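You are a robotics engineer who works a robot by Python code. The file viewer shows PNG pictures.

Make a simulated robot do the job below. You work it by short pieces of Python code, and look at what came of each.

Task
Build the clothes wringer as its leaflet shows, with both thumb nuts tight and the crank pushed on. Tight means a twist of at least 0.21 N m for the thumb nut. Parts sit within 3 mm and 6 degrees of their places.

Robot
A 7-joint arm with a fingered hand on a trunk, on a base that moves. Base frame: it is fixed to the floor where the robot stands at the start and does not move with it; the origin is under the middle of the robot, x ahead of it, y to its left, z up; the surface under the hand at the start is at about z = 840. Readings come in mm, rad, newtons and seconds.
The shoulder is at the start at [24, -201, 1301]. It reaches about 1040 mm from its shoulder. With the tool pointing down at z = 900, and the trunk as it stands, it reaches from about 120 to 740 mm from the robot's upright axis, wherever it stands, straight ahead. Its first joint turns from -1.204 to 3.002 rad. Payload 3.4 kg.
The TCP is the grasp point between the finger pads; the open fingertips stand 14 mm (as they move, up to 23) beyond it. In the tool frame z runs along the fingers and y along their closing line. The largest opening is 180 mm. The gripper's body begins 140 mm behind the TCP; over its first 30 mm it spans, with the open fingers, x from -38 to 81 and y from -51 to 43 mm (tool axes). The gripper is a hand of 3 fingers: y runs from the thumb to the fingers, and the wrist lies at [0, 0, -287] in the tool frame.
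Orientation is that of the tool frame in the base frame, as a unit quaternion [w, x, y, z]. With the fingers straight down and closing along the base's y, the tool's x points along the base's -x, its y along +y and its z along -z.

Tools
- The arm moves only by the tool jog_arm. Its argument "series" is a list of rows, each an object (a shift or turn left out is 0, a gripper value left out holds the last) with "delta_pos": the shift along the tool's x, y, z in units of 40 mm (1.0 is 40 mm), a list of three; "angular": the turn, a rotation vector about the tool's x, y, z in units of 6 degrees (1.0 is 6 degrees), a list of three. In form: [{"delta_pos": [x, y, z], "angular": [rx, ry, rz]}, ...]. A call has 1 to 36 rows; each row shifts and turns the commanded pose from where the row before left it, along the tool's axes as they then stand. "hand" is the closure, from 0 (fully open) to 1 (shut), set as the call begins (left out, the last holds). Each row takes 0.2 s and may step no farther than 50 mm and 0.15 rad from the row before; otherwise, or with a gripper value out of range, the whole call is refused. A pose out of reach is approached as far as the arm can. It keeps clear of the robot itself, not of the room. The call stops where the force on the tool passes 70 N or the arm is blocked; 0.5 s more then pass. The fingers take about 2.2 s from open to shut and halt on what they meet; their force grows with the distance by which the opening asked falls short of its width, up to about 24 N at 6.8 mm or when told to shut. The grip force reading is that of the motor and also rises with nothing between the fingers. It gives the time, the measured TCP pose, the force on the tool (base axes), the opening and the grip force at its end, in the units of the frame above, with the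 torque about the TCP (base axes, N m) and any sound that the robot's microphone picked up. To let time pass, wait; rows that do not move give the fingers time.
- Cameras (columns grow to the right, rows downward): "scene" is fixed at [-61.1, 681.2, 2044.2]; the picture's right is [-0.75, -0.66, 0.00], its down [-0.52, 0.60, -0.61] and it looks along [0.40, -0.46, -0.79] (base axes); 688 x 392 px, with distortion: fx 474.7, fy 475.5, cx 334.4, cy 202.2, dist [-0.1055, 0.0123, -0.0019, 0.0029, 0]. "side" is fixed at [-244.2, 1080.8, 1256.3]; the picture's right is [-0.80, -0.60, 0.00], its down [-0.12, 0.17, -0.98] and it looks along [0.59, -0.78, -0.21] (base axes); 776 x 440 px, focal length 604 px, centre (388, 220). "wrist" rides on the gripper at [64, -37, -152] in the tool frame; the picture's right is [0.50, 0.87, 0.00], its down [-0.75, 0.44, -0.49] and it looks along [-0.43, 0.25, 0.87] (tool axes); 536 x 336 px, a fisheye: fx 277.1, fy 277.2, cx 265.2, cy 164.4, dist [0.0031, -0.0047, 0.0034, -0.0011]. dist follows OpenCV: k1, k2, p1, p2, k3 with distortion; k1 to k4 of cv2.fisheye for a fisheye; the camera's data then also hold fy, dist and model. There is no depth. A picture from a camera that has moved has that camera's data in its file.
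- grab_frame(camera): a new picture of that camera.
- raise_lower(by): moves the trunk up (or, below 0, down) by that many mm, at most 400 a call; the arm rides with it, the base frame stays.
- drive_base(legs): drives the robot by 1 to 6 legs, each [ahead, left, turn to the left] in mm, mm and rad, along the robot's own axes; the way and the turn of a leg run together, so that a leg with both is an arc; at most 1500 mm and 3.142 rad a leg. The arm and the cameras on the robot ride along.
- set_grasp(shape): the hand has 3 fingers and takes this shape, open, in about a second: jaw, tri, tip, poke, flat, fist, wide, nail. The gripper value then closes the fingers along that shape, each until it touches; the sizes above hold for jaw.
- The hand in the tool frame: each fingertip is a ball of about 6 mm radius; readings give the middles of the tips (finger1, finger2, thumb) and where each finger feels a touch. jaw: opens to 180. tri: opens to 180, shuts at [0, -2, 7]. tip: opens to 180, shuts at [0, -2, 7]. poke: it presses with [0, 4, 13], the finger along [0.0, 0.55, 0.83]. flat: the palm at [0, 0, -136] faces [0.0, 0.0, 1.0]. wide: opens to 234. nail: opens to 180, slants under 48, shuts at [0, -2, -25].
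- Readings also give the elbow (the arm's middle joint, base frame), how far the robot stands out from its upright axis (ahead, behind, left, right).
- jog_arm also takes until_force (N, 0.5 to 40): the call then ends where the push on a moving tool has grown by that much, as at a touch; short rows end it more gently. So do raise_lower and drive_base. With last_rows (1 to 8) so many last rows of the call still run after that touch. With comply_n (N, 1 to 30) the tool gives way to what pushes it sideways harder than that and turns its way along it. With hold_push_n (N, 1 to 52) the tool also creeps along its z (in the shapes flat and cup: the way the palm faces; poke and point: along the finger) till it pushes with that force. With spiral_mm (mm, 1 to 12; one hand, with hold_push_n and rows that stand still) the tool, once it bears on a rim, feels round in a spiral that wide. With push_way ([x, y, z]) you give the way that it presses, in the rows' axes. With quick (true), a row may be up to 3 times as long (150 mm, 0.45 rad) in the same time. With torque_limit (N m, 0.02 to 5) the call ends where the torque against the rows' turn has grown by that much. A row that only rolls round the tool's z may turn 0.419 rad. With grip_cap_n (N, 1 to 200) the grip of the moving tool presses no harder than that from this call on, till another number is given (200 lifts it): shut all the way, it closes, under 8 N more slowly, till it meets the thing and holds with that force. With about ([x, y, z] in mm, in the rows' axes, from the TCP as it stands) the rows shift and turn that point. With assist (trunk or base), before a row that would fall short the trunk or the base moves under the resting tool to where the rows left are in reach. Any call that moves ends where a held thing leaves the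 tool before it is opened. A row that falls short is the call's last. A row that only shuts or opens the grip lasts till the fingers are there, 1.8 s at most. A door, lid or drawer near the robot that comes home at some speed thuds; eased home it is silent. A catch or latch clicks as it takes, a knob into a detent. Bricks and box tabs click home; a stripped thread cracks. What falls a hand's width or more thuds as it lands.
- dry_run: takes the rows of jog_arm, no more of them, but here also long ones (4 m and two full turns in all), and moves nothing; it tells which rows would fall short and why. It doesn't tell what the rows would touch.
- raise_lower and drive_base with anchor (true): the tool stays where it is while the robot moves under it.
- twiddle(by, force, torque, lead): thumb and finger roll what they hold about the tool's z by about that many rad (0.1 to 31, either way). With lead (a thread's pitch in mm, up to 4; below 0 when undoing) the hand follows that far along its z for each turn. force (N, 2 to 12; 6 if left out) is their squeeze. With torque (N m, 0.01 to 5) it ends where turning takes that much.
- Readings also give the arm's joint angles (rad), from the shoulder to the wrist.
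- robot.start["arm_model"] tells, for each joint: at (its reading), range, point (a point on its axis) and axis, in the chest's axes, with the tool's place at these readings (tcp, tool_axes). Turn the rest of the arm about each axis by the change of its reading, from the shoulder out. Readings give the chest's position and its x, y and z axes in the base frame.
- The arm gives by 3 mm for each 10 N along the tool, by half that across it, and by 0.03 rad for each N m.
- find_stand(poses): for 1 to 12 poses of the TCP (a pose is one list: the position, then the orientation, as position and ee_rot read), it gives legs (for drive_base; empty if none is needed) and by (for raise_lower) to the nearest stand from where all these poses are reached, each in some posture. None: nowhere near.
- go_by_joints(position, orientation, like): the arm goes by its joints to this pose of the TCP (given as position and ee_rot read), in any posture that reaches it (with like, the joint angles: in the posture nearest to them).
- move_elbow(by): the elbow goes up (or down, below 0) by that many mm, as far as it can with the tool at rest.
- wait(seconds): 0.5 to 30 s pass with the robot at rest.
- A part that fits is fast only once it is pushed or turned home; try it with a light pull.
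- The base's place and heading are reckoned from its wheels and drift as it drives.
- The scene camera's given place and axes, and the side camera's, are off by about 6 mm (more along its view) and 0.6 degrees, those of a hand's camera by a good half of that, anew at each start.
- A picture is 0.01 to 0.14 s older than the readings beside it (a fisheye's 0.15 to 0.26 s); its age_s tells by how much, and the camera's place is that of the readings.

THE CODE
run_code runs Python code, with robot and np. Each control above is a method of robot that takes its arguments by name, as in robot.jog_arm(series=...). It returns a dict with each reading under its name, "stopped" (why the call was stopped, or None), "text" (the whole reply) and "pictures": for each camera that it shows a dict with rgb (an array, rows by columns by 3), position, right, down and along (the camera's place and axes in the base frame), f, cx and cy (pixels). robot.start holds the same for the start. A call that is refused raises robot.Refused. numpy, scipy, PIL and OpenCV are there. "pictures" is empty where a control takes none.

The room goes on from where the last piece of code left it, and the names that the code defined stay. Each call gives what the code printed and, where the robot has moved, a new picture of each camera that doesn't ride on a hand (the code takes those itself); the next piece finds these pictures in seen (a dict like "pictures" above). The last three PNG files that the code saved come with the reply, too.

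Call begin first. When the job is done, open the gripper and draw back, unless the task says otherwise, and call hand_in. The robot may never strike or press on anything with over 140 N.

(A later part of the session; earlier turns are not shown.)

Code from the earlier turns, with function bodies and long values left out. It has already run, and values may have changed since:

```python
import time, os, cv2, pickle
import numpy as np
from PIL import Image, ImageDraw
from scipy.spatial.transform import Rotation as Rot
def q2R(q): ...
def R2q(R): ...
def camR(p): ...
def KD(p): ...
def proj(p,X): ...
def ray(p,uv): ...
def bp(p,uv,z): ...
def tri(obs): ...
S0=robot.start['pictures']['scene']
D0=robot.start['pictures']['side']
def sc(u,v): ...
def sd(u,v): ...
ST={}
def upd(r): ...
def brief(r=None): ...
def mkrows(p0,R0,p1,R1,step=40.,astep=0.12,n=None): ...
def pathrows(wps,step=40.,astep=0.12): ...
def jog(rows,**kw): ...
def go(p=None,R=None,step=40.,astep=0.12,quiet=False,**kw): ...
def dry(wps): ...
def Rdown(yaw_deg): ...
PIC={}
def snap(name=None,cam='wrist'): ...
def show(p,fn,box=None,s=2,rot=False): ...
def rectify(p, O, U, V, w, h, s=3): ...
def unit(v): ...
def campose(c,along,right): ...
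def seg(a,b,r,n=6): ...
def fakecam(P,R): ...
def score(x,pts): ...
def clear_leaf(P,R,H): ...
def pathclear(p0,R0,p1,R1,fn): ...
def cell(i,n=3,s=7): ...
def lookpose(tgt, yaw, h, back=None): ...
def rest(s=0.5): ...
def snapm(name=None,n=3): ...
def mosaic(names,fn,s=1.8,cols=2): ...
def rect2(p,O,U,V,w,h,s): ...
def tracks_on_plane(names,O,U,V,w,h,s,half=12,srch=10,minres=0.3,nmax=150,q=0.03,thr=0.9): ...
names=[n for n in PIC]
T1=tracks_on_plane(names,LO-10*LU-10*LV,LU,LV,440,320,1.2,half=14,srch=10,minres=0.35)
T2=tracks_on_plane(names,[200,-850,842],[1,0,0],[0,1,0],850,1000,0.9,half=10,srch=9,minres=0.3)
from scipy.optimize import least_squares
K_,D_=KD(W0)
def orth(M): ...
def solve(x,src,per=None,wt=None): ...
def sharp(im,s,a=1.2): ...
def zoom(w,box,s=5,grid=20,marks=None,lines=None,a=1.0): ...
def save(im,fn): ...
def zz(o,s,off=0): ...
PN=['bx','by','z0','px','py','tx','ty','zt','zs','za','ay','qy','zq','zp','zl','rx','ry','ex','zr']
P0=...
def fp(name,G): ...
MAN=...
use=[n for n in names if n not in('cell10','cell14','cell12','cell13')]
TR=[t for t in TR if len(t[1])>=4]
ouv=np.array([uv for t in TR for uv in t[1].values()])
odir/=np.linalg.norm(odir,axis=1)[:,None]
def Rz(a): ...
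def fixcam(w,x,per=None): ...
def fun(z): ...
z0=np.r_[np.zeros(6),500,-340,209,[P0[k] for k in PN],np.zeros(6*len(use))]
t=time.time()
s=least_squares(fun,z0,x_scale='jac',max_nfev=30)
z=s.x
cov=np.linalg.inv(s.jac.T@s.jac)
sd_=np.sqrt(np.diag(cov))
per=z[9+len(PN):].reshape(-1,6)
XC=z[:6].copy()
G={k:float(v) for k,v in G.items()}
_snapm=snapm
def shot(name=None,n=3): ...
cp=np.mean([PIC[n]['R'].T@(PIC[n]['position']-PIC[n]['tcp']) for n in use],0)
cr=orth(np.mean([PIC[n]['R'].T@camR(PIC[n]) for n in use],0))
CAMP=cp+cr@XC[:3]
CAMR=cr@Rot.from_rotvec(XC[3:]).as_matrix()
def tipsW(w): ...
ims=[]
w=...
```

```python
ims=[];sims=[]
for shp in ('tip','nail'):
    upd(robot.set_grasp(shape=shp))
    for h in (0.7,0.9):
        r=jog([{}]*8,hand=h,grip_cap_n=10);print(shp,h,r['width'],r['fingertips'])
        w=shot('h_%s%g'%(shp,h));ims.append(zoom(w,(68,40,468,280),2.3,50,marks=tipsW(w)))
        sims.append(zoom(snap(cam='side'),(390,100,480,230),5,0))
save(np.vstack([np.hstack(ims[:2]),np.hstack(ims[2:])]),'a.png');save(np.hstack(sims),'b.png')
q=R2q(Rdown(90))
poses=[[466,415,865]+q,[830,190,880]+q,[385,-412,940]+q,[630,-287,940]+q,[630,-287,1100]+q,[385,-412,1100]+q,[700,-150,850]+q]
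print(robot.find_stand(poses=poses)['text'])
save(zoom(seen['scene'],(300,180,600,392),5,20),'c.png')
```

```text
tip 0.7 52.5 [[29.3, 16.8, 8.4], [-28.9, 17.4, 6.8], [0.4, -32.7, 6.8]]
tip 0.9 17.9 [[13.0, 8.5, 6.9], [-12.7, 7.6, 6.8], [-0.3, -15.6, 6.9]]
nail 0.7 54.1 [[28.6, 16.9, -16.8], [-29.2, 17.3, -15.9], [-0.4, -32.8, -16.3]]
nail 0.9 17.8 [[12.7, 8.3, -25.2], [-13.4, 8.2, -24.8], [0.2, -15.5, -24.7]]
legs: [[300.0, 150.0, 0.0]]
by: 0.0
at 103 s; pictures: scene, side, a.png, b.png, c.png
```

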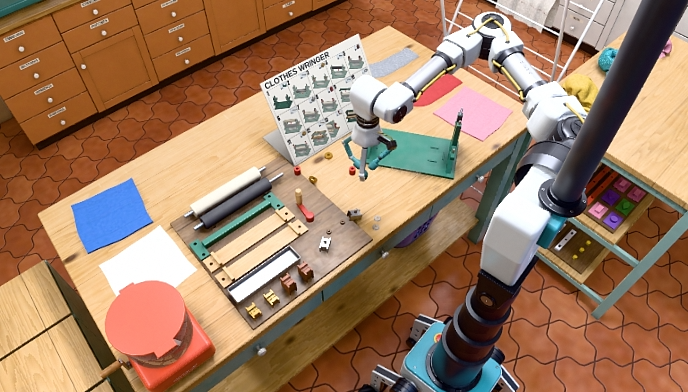

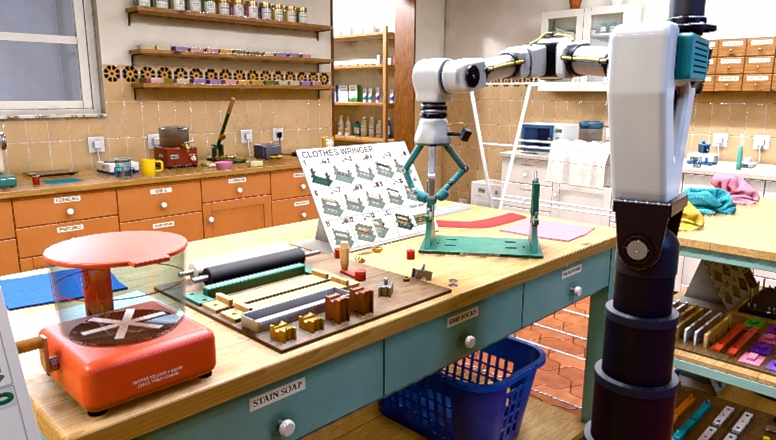

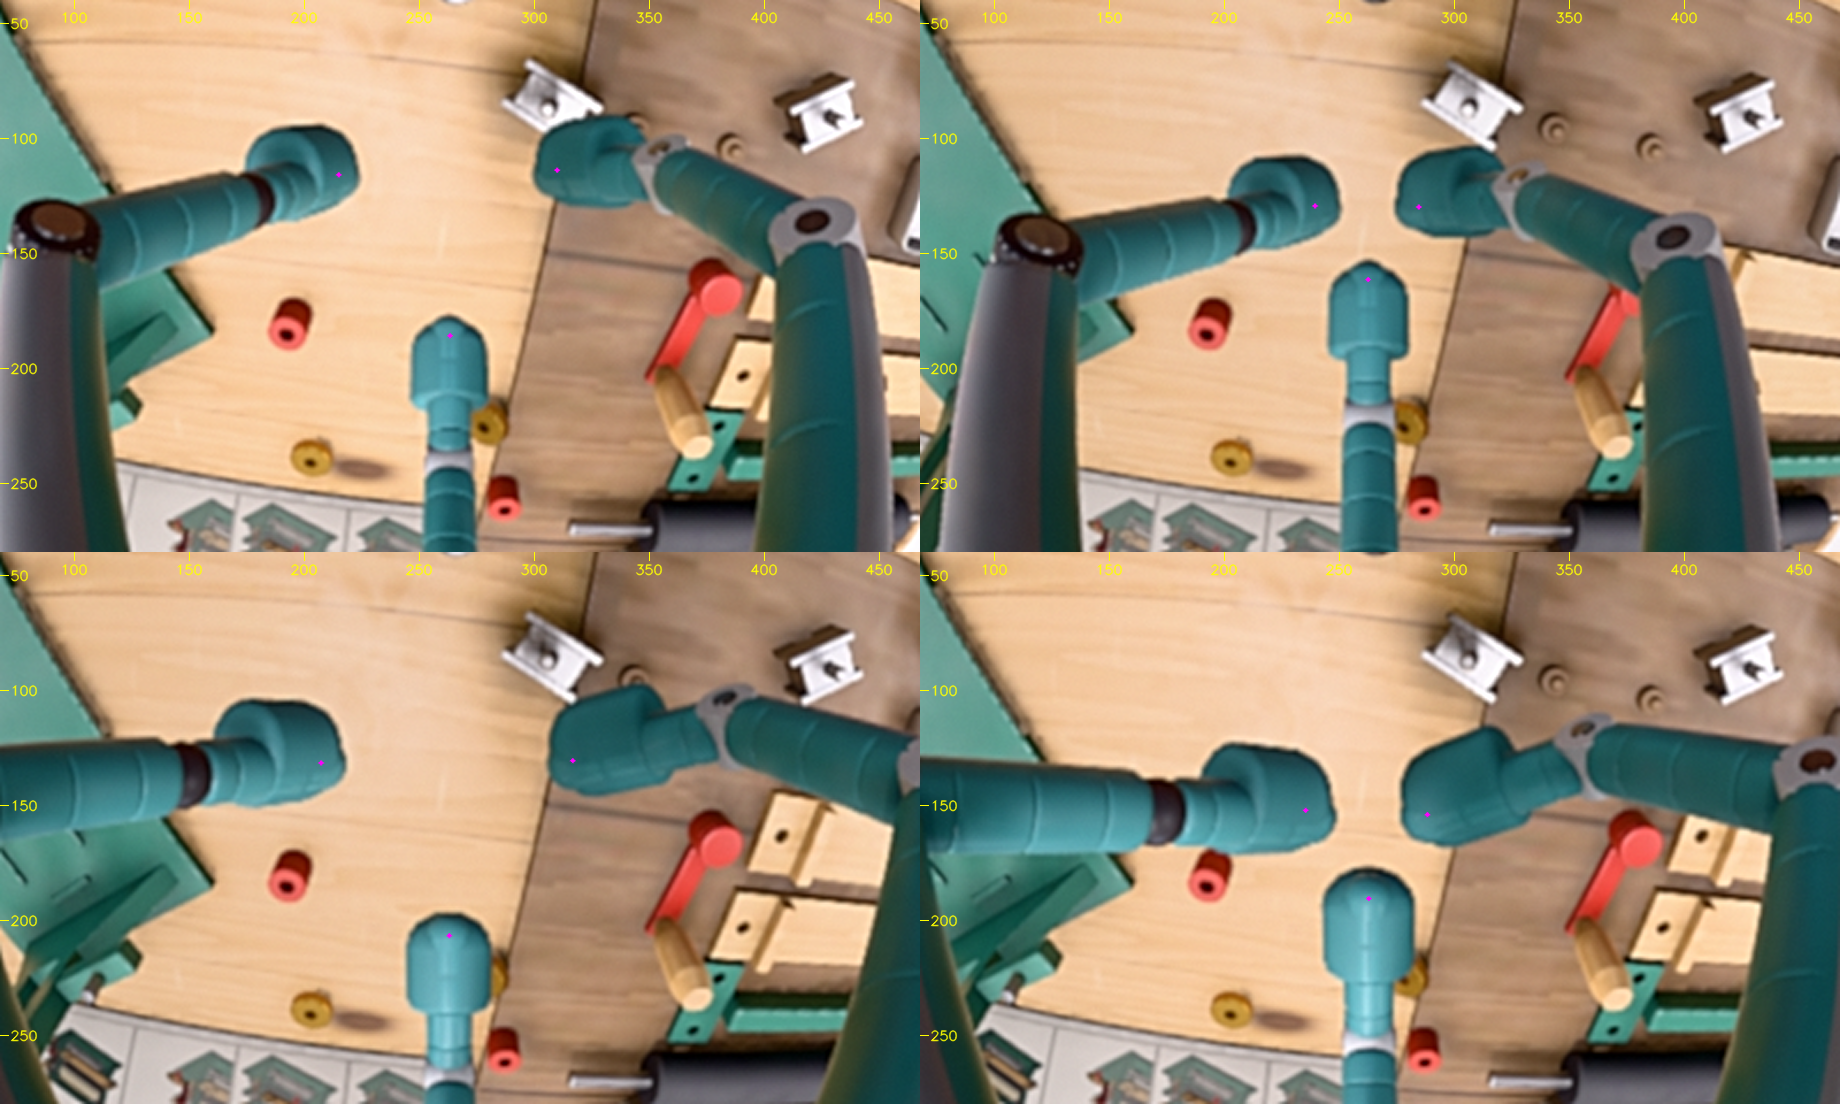

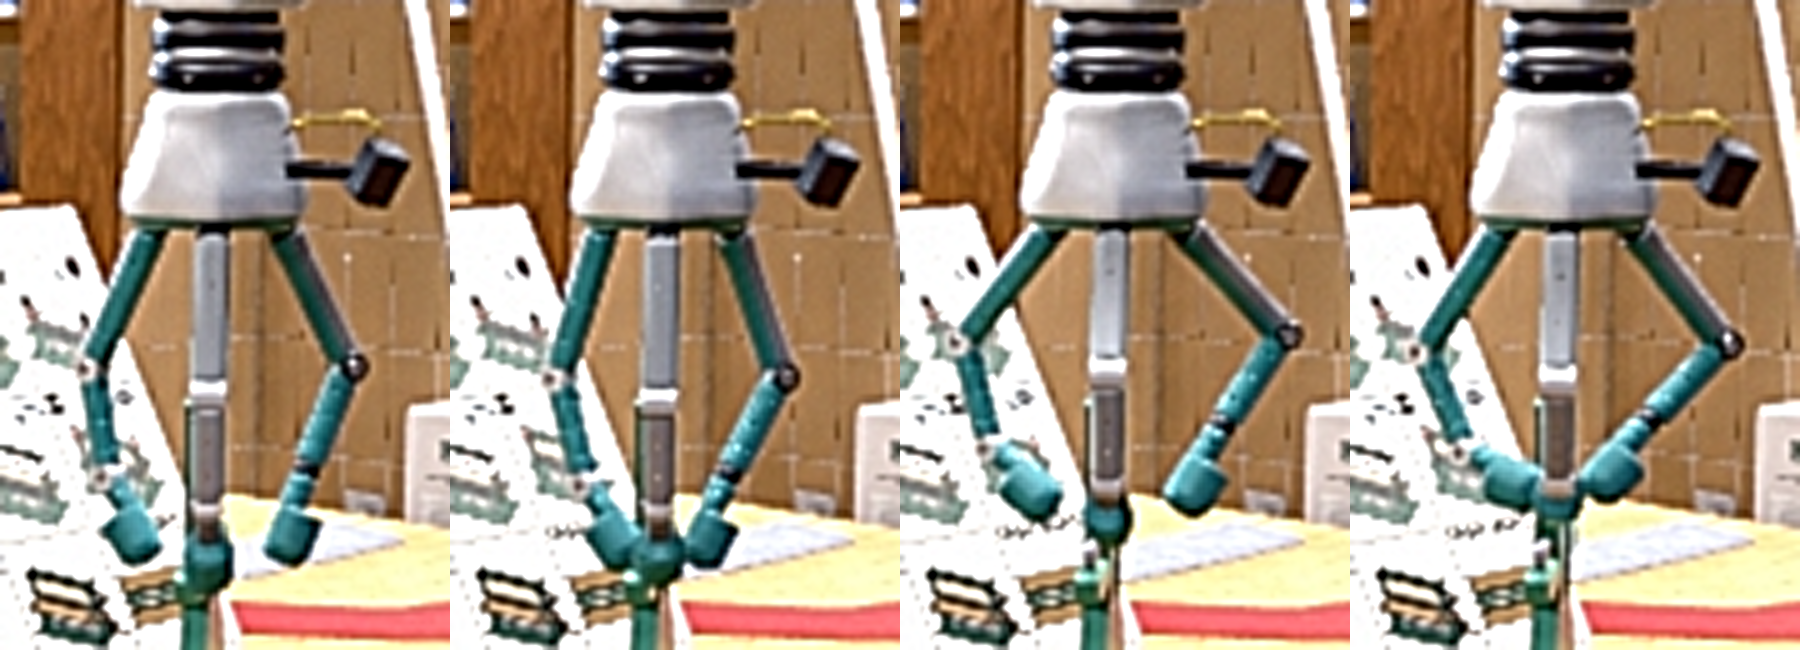

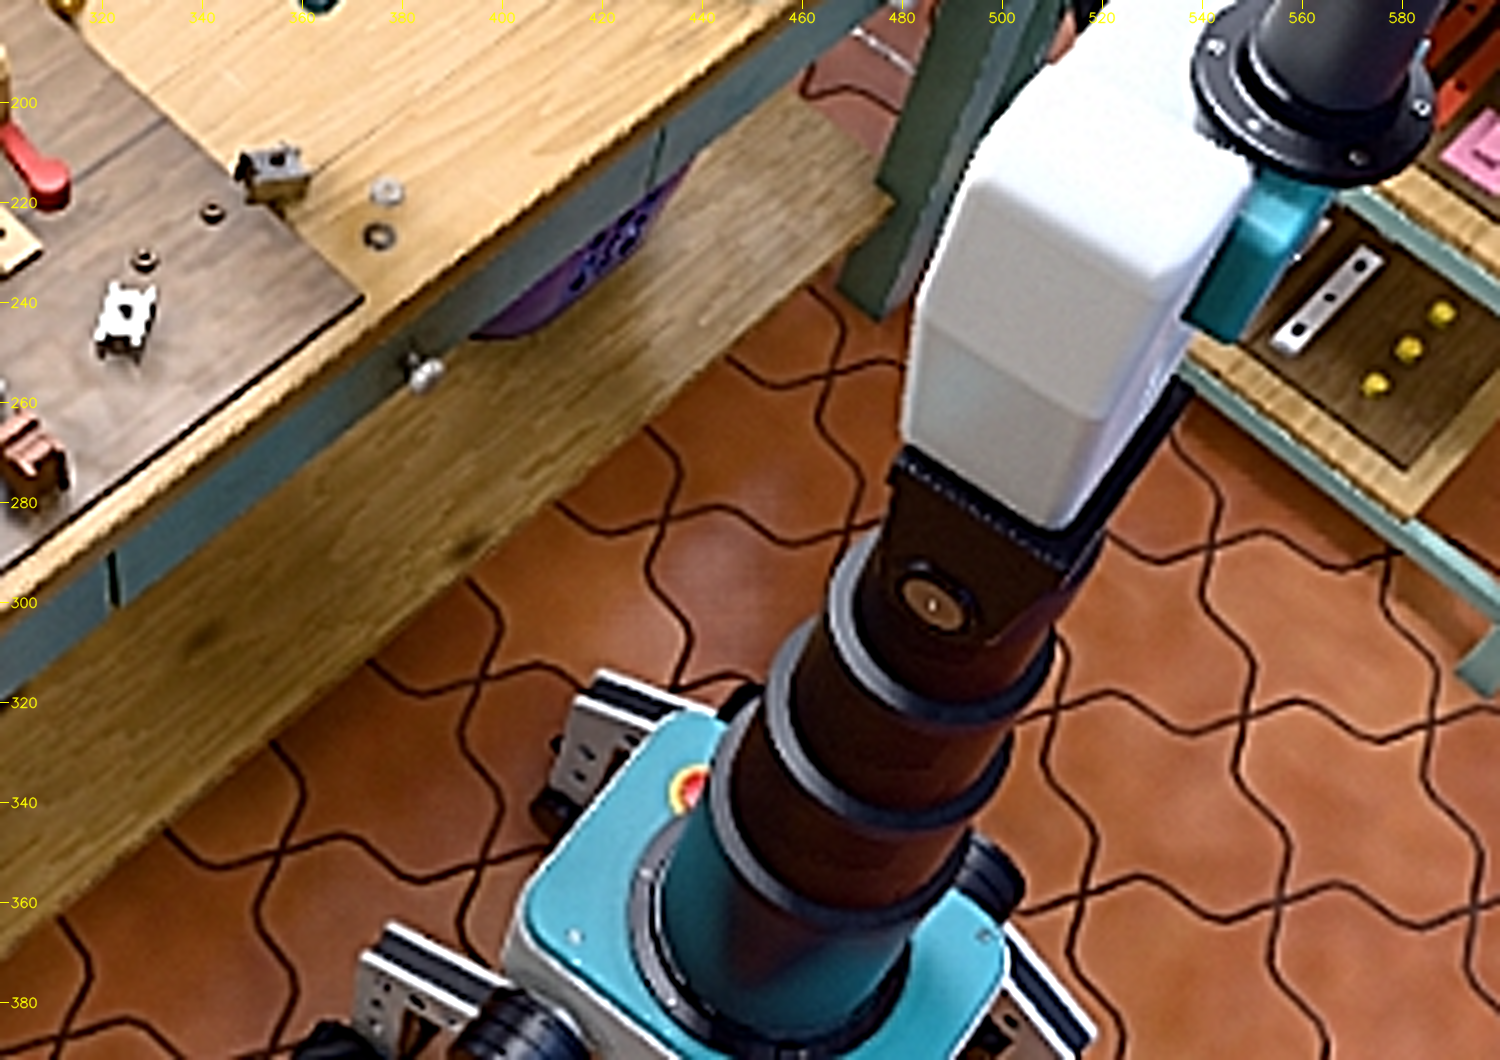

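```python
upd(robot.set_grasp(shape='jaw'))
AM=robot.start['arm_model'];AQ=np.array(AM['at']);AR=np.array(AM['range']);AP=np.array(AM['point']);AA=np.array([unit(a) for a in AM['axis']])
def fk(q):
    R=np.eye(3);t=np.zeros(3);pts=[];axs=[]
    for i in range(7):
        pts.append(R@AP[i]+t);axs.append(R@AA[i])
        Ri=Rot.from_rotvec(AA[i]*(q[i]-AQ[i])).as_matrix();t=R@(AP[i]-Ri@AP[i])+t;R=R@Ri
    return R@np.array(AM['tcp'])+t,R@orth(np.array(AM['tool_axes']).T),np.array(pts),np.array(axs)
def chest(r=None):
    r=r or ST['r'];return np.array(r['chest position']),orth(np.array(r['chest axes']).T)
cP,cR=chest();p_,R_,pts,_=fk(ST['r']['joint angles']);print(cR@p_+cP,ST['p'],cR@R_-ST['R'],pts@cR.T+cP)
def ik(p,R,q0,marg=0.1):
    def f(q):
        a,b,pts,_=fk(q);return np.r_[(a-p),Rot.from_matrix(b@R.T).as_rotvec()*300,(q-AR.mean(1))/(AR[:,1]-AR[:,0])*1.0]
    s=least_squares(f,np.clip(q0,AR[:,0]+marg+1e-3,AR[:,1]-marg-1e-3),bounds=(AR[:,0]+marg,AR[:,1]-marg),max_nfev=40)
    return s.x,np.linalg.norm(s.fun[:6])
tests={'brass':[466,415,865],'roll':[835,190,880],'rollup':[835,190,1000],'bar':[735,210,860],'R':[385,-412,930],'L':[630,-287,930],'Lup':[630,-287,1130],'Rup':[385,-412,1130],'nut':[700,-150,850],'wash':[390,-25,830]}
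for bx,by,hd in [(0,130,35),(0,130,45),(20,200,30),(30,150,25)]:
  for cz in (1300,1230):
    out=[]
    for k,p in tests.items():
        Rb=Rz(hd);q,e=ik(Rb.T@(np.array(p)-[bx,by,cz]),Rb.T@Rdown(60),np.array([1.4,0.9,-1.3,1.6,1.3,-1.7,0]))
        out.append('%s:%d'%(k,e))
    print(bx,by,hd,cz,out)
S=seen['scene']
print('legs',bp(S,(420,314),120),bp(S,(377,365),120),bp(S,(519,386),120),'leg foot',bp(S,(475,243),0),'shelf',[bp(S,(477,219),z) for z in (150,200,250)],bp(S,(300,368),200))
```

```text
[ 479.15  -53.94 1002.03] [ 480.1  -59.9 1001.4] [[ 0.  0.  0.]
 [ 0. -0. -0.]
 [-0. -0. -0.]] [[  26.12 -122.9  1304.01]
 [  26.14 -197.8  1304.15]
 [ 119.21 -264.82 1317.26]
 [ 355.24 -395.62 1344.29]
 [ 396.05 -286.07 1327.57]
 [ 481.02  -53.49 1289.27]
 [ 480.63  -53.56 1234.27]]
0 130 35 1300 ['brass:0', 'roll:0', 'rollup:0', 'bar:0', 'R:0', 'L:0', 'Lup:0', 'Rup:8', 'nut:0', 'wash:0']
0 130 35 1230 ['brass:0', 'roll:0', 'rollup:0', 'bar:0', 'R:3', 'L:0', 'Lup:0', 'Rup:8', 'nut:0', 'wash:73']
0 130 45 1300 ['brass:0', 'roll:0', 'rollup:0', 'bar:0', 'R:0', 'L:0', 'Lup:0', 'Rup:84', 'nut:0', 'wash:0']
0 130 45 1230 ['brass:0', 'roll:0', 'rollup:0', 'bar:0', 'R:15', 'L:0', 'Lup:0', 'Rup:89', 'nut:0', 'wash:87']
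20 200 30 1300 ['brass:0', 'roll:0', 'rollup:0', 'bar:0', 'R:0', 'L:0', 'Lup:0', 'Rup:0', 'nut:0', 'wash:0']
20 200 30 1230 ['brass:0', 'roll:0', 'rollup:0', 'bar:0', 'R:0', 'L:0', 'Lup:0', 'Rup:0', 'nut:0', 'wash:72']
30 150 25 1300 ['brass:0', 'roll:0', 'rollup:0', 'bar:0', 'R:0', 'L:0', 'Lup:0', 'Rup:0', 'nut:0', 'wash:40']
30 150 25 1230 ['brass:0', 'roll:0', 'rollup:0', 'bar:0', 'R:0', 'L:0', 'Lup:0', 'Rup:0', 'nut:0', 'wash:73']
legs [ 227.42 -217.65  120.  ] [229.88  83.12 120.  ] [-263.58 -218.79  120.  ] leg foot [ 255.66 -780.99    0.  ] shelf [array([ 298.19, -802.48,  150.  ]), array([ 288.71, -763.31,  200.  ]), array([ 279.22, -724.15,  250.  ])] [437.09 315.66 200.  ]
at 104 s; pictures: scene, side
```

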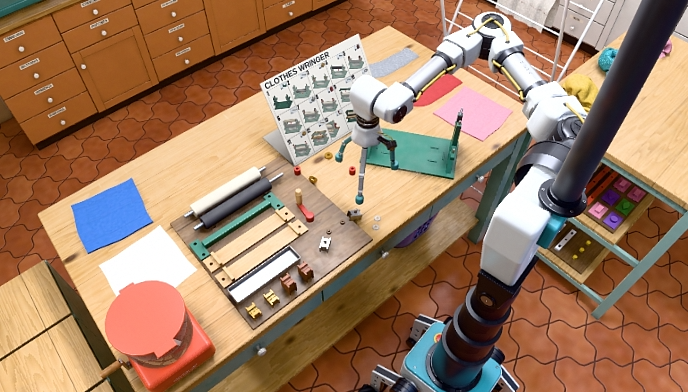

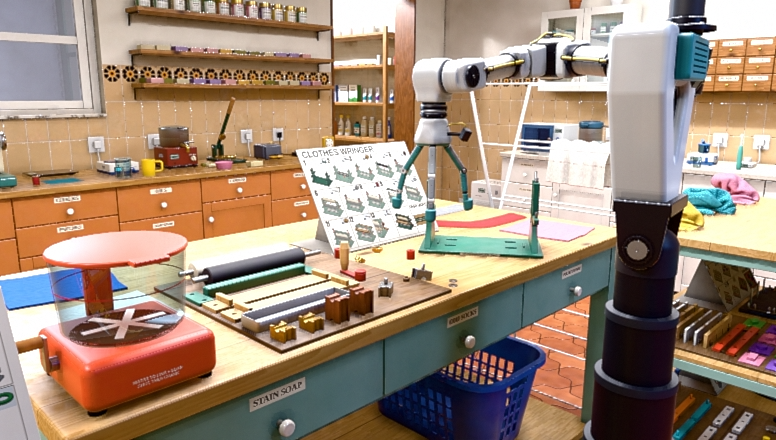

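```python
go([470,-160,1130],Rdown(60))
r=upd(robot.drive_base(legs=[[15,200,0]]));brief();print(r['robot x, y, heading'])
r=upd(robot.drive_base(legs=[[0,0,0.52]]));brief();print(r['robot x, y, heading'],r['chest position'],r['trunk travel left (down, up)'])
```

```text
t=105.8 p=[469.4, -159.1, 1129.6] z=[ 0.    0.01 -1.  ] y=[0.5  0.87 0.01] F=[-0.1, 0.2, 0.5] T=[-0.01, -0.03, 0.03] w=179.4 ff=0.0 {"joints allow a turn about the tool's z of": [2.793, -3.316]}
t=108.3 p=[486.5, 35.5, 1129.8] z=[ 0.    0.01 -1.  ] y=[0.5  0.87 0.01] F=[0.0, 0.4, 0.2] T=[0.01, -0.01, 0.0] w=179.4 ff=0.0
[14.7, 196.8, 0.003]
t=110.9 p=[505.2, 291.9, 1127.7] z=[-0.  0. -1.] y=[0. 1. 0.] F=[-0.3, 0.4, -0.5] T=[-0.01, -0.03, -0.02] w=179.4 ff=0.1
[15.6, 199.7, 0.523] [27.6, 196.2, 1300.1] [-407.0, 136.0]
at 111 s; pictures: scene, side
```

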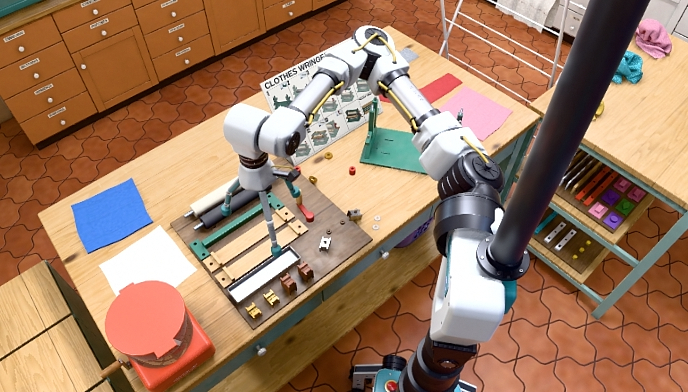

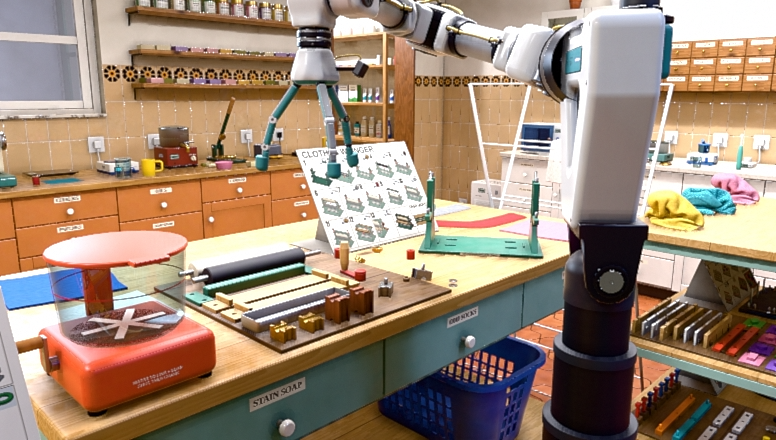

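```python
print('lid',tri([(S0,(146,320)),(D0,(116,246))]),'lid edge',tri([(S0,(184,305)),(D0,(186,243))]),'base',bp(S0,(214,352),900),bp(S0,(178,303),900))
def topview(w,c,half,z,s=4,yaw=0):
    # picture up = heading yaw, seen from above
    u=Rz(yaw)@[0,-1,0];v=Rz(yaw)@[-1,0,0];hx,hy=half if hasattr(half,'__len__') else (half,half)
    O=np.array([c[0],c[1],z])-u*hx-v*hy
    im=rectify(dict(w,rgb=w['rgb'].astype(np.float32)),O,u,v,2*hx,2*hy,s)
    return np.clip(im+0.9*(im-cv2.GaussianBlur(im,(0,0),s*1.0)),0,255).astype(np.uint8)
for nm,t,yaw in [('M1',[470,340,850],112),('M2',[470,220,850],112),('M3',[640,230,850],112),('M4',[790,190,870],112)]:
    p,R=lookpose(t,yaw,985 if nm!='M4' else 1000);print(p);dry([(p,R)])
```

```text
lid (array([ 552.61,  645.46, 1042.89]), [3.2, 5.5]) lid edge (array([ 519.16,  558.32, 1035.32]), [2.0, 3.2]) base [435.52 568.46 900.  ] [609.93 545.31 900.  ]
[416.36 266.91 987.04]
every row is in reach
fingertips at the last pose, as now bent (base frame): [[319.0, 281.0, 980.0], [473.0, 344.0, 980.0], [451.0, 179.0, 980.0]]
[416.36 146.91 987.04]
would fall short: row 2 (row 2: joint 4 at its end (1 is at the shoulder); short by 89.0 mm and 0.157 rad; another posture of the arm reaches the last pose; with assist the robot looks for a place from which the rows are in reach)
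fingertips at the last pose, as now bent (base frame): [[319.0, 161.0, 980.0], [474.0, 224.0, 980.0], [451.0, 59.0, 980.0]]
[586.36 156.91 987.04]
every row is in reach
fingertips at the last pose, as now bent (base frame): [[489.0, 172.0, 980.0], [644.0, 234.0, 981.0], [621.0, 69.0, 981.0]]
[ 738.07  119.15 1002.04]
every row is in reach
fingertips at the last pose, as now bent (base frame): [[641.0, 134.0, 996.0], [795.0, 197.0, 996.0], [773.0, 31.0, 996.0]]
at 111 s; pictures: scene, side
```

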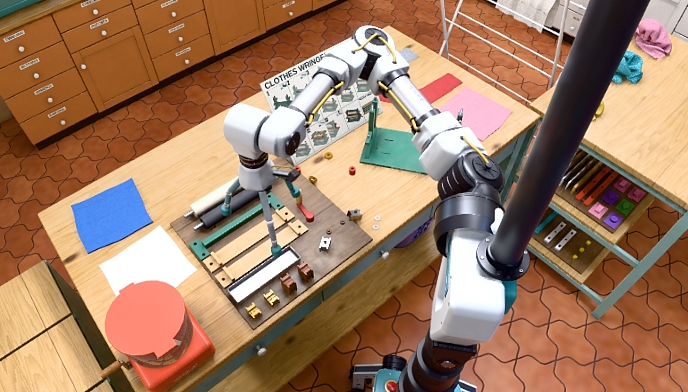

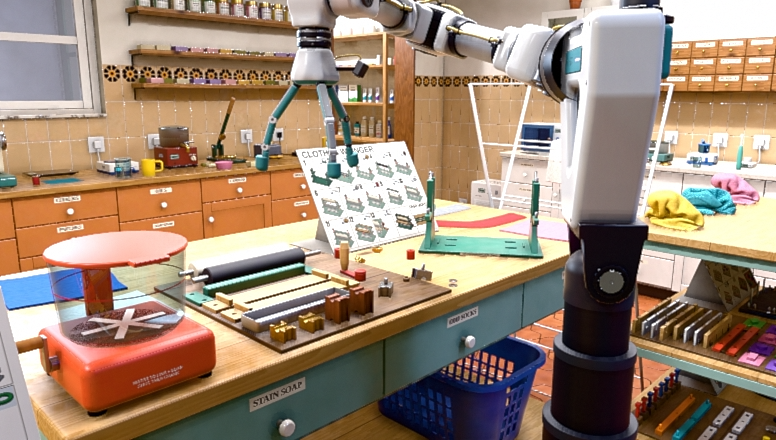

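```python
def ok(wps):
    r=robot.dry_run(series=pathrows(wps,step=100,astep=0.3)[:36])
    good=r['text'].startswith('every row')
    if not good: print('DRY:',r['text'].split('\n')[0])
    return good
def sgo(p,R=None,**kw):
    R=ST['R'] if R is None else R
    if not ok([(p,R)]): raise Exception('unreachable')
    kw.setdefault('quiet',True)
    r=go(p,R,**kw)
    if r['stopped'] and 'until_force' not in kw: raise Exception('stopped')
    return r
sgo([480,290,1000],Rdown(112))
for nm,t,yaw,h in [('M1',[480,380,850],112,950),('M3',[640,250,850],112,1040),('M4',[790,200,870],112,1040)]:
    p,R=lookpose(t,yaw,h);sgo(p,R);shot(nm)
save(zoom(PIC['M1'],(120,20,420,260),6),'a.png');save(zoom(PIC['M3'],(60,0,480,280),4.5),'b.png');save(zoom(PIC['M4'],(60,0,480,280),4.5),'c.png')
```

```text
at 119 s; pictures: scene, side, a.png, b.png, c.png
```

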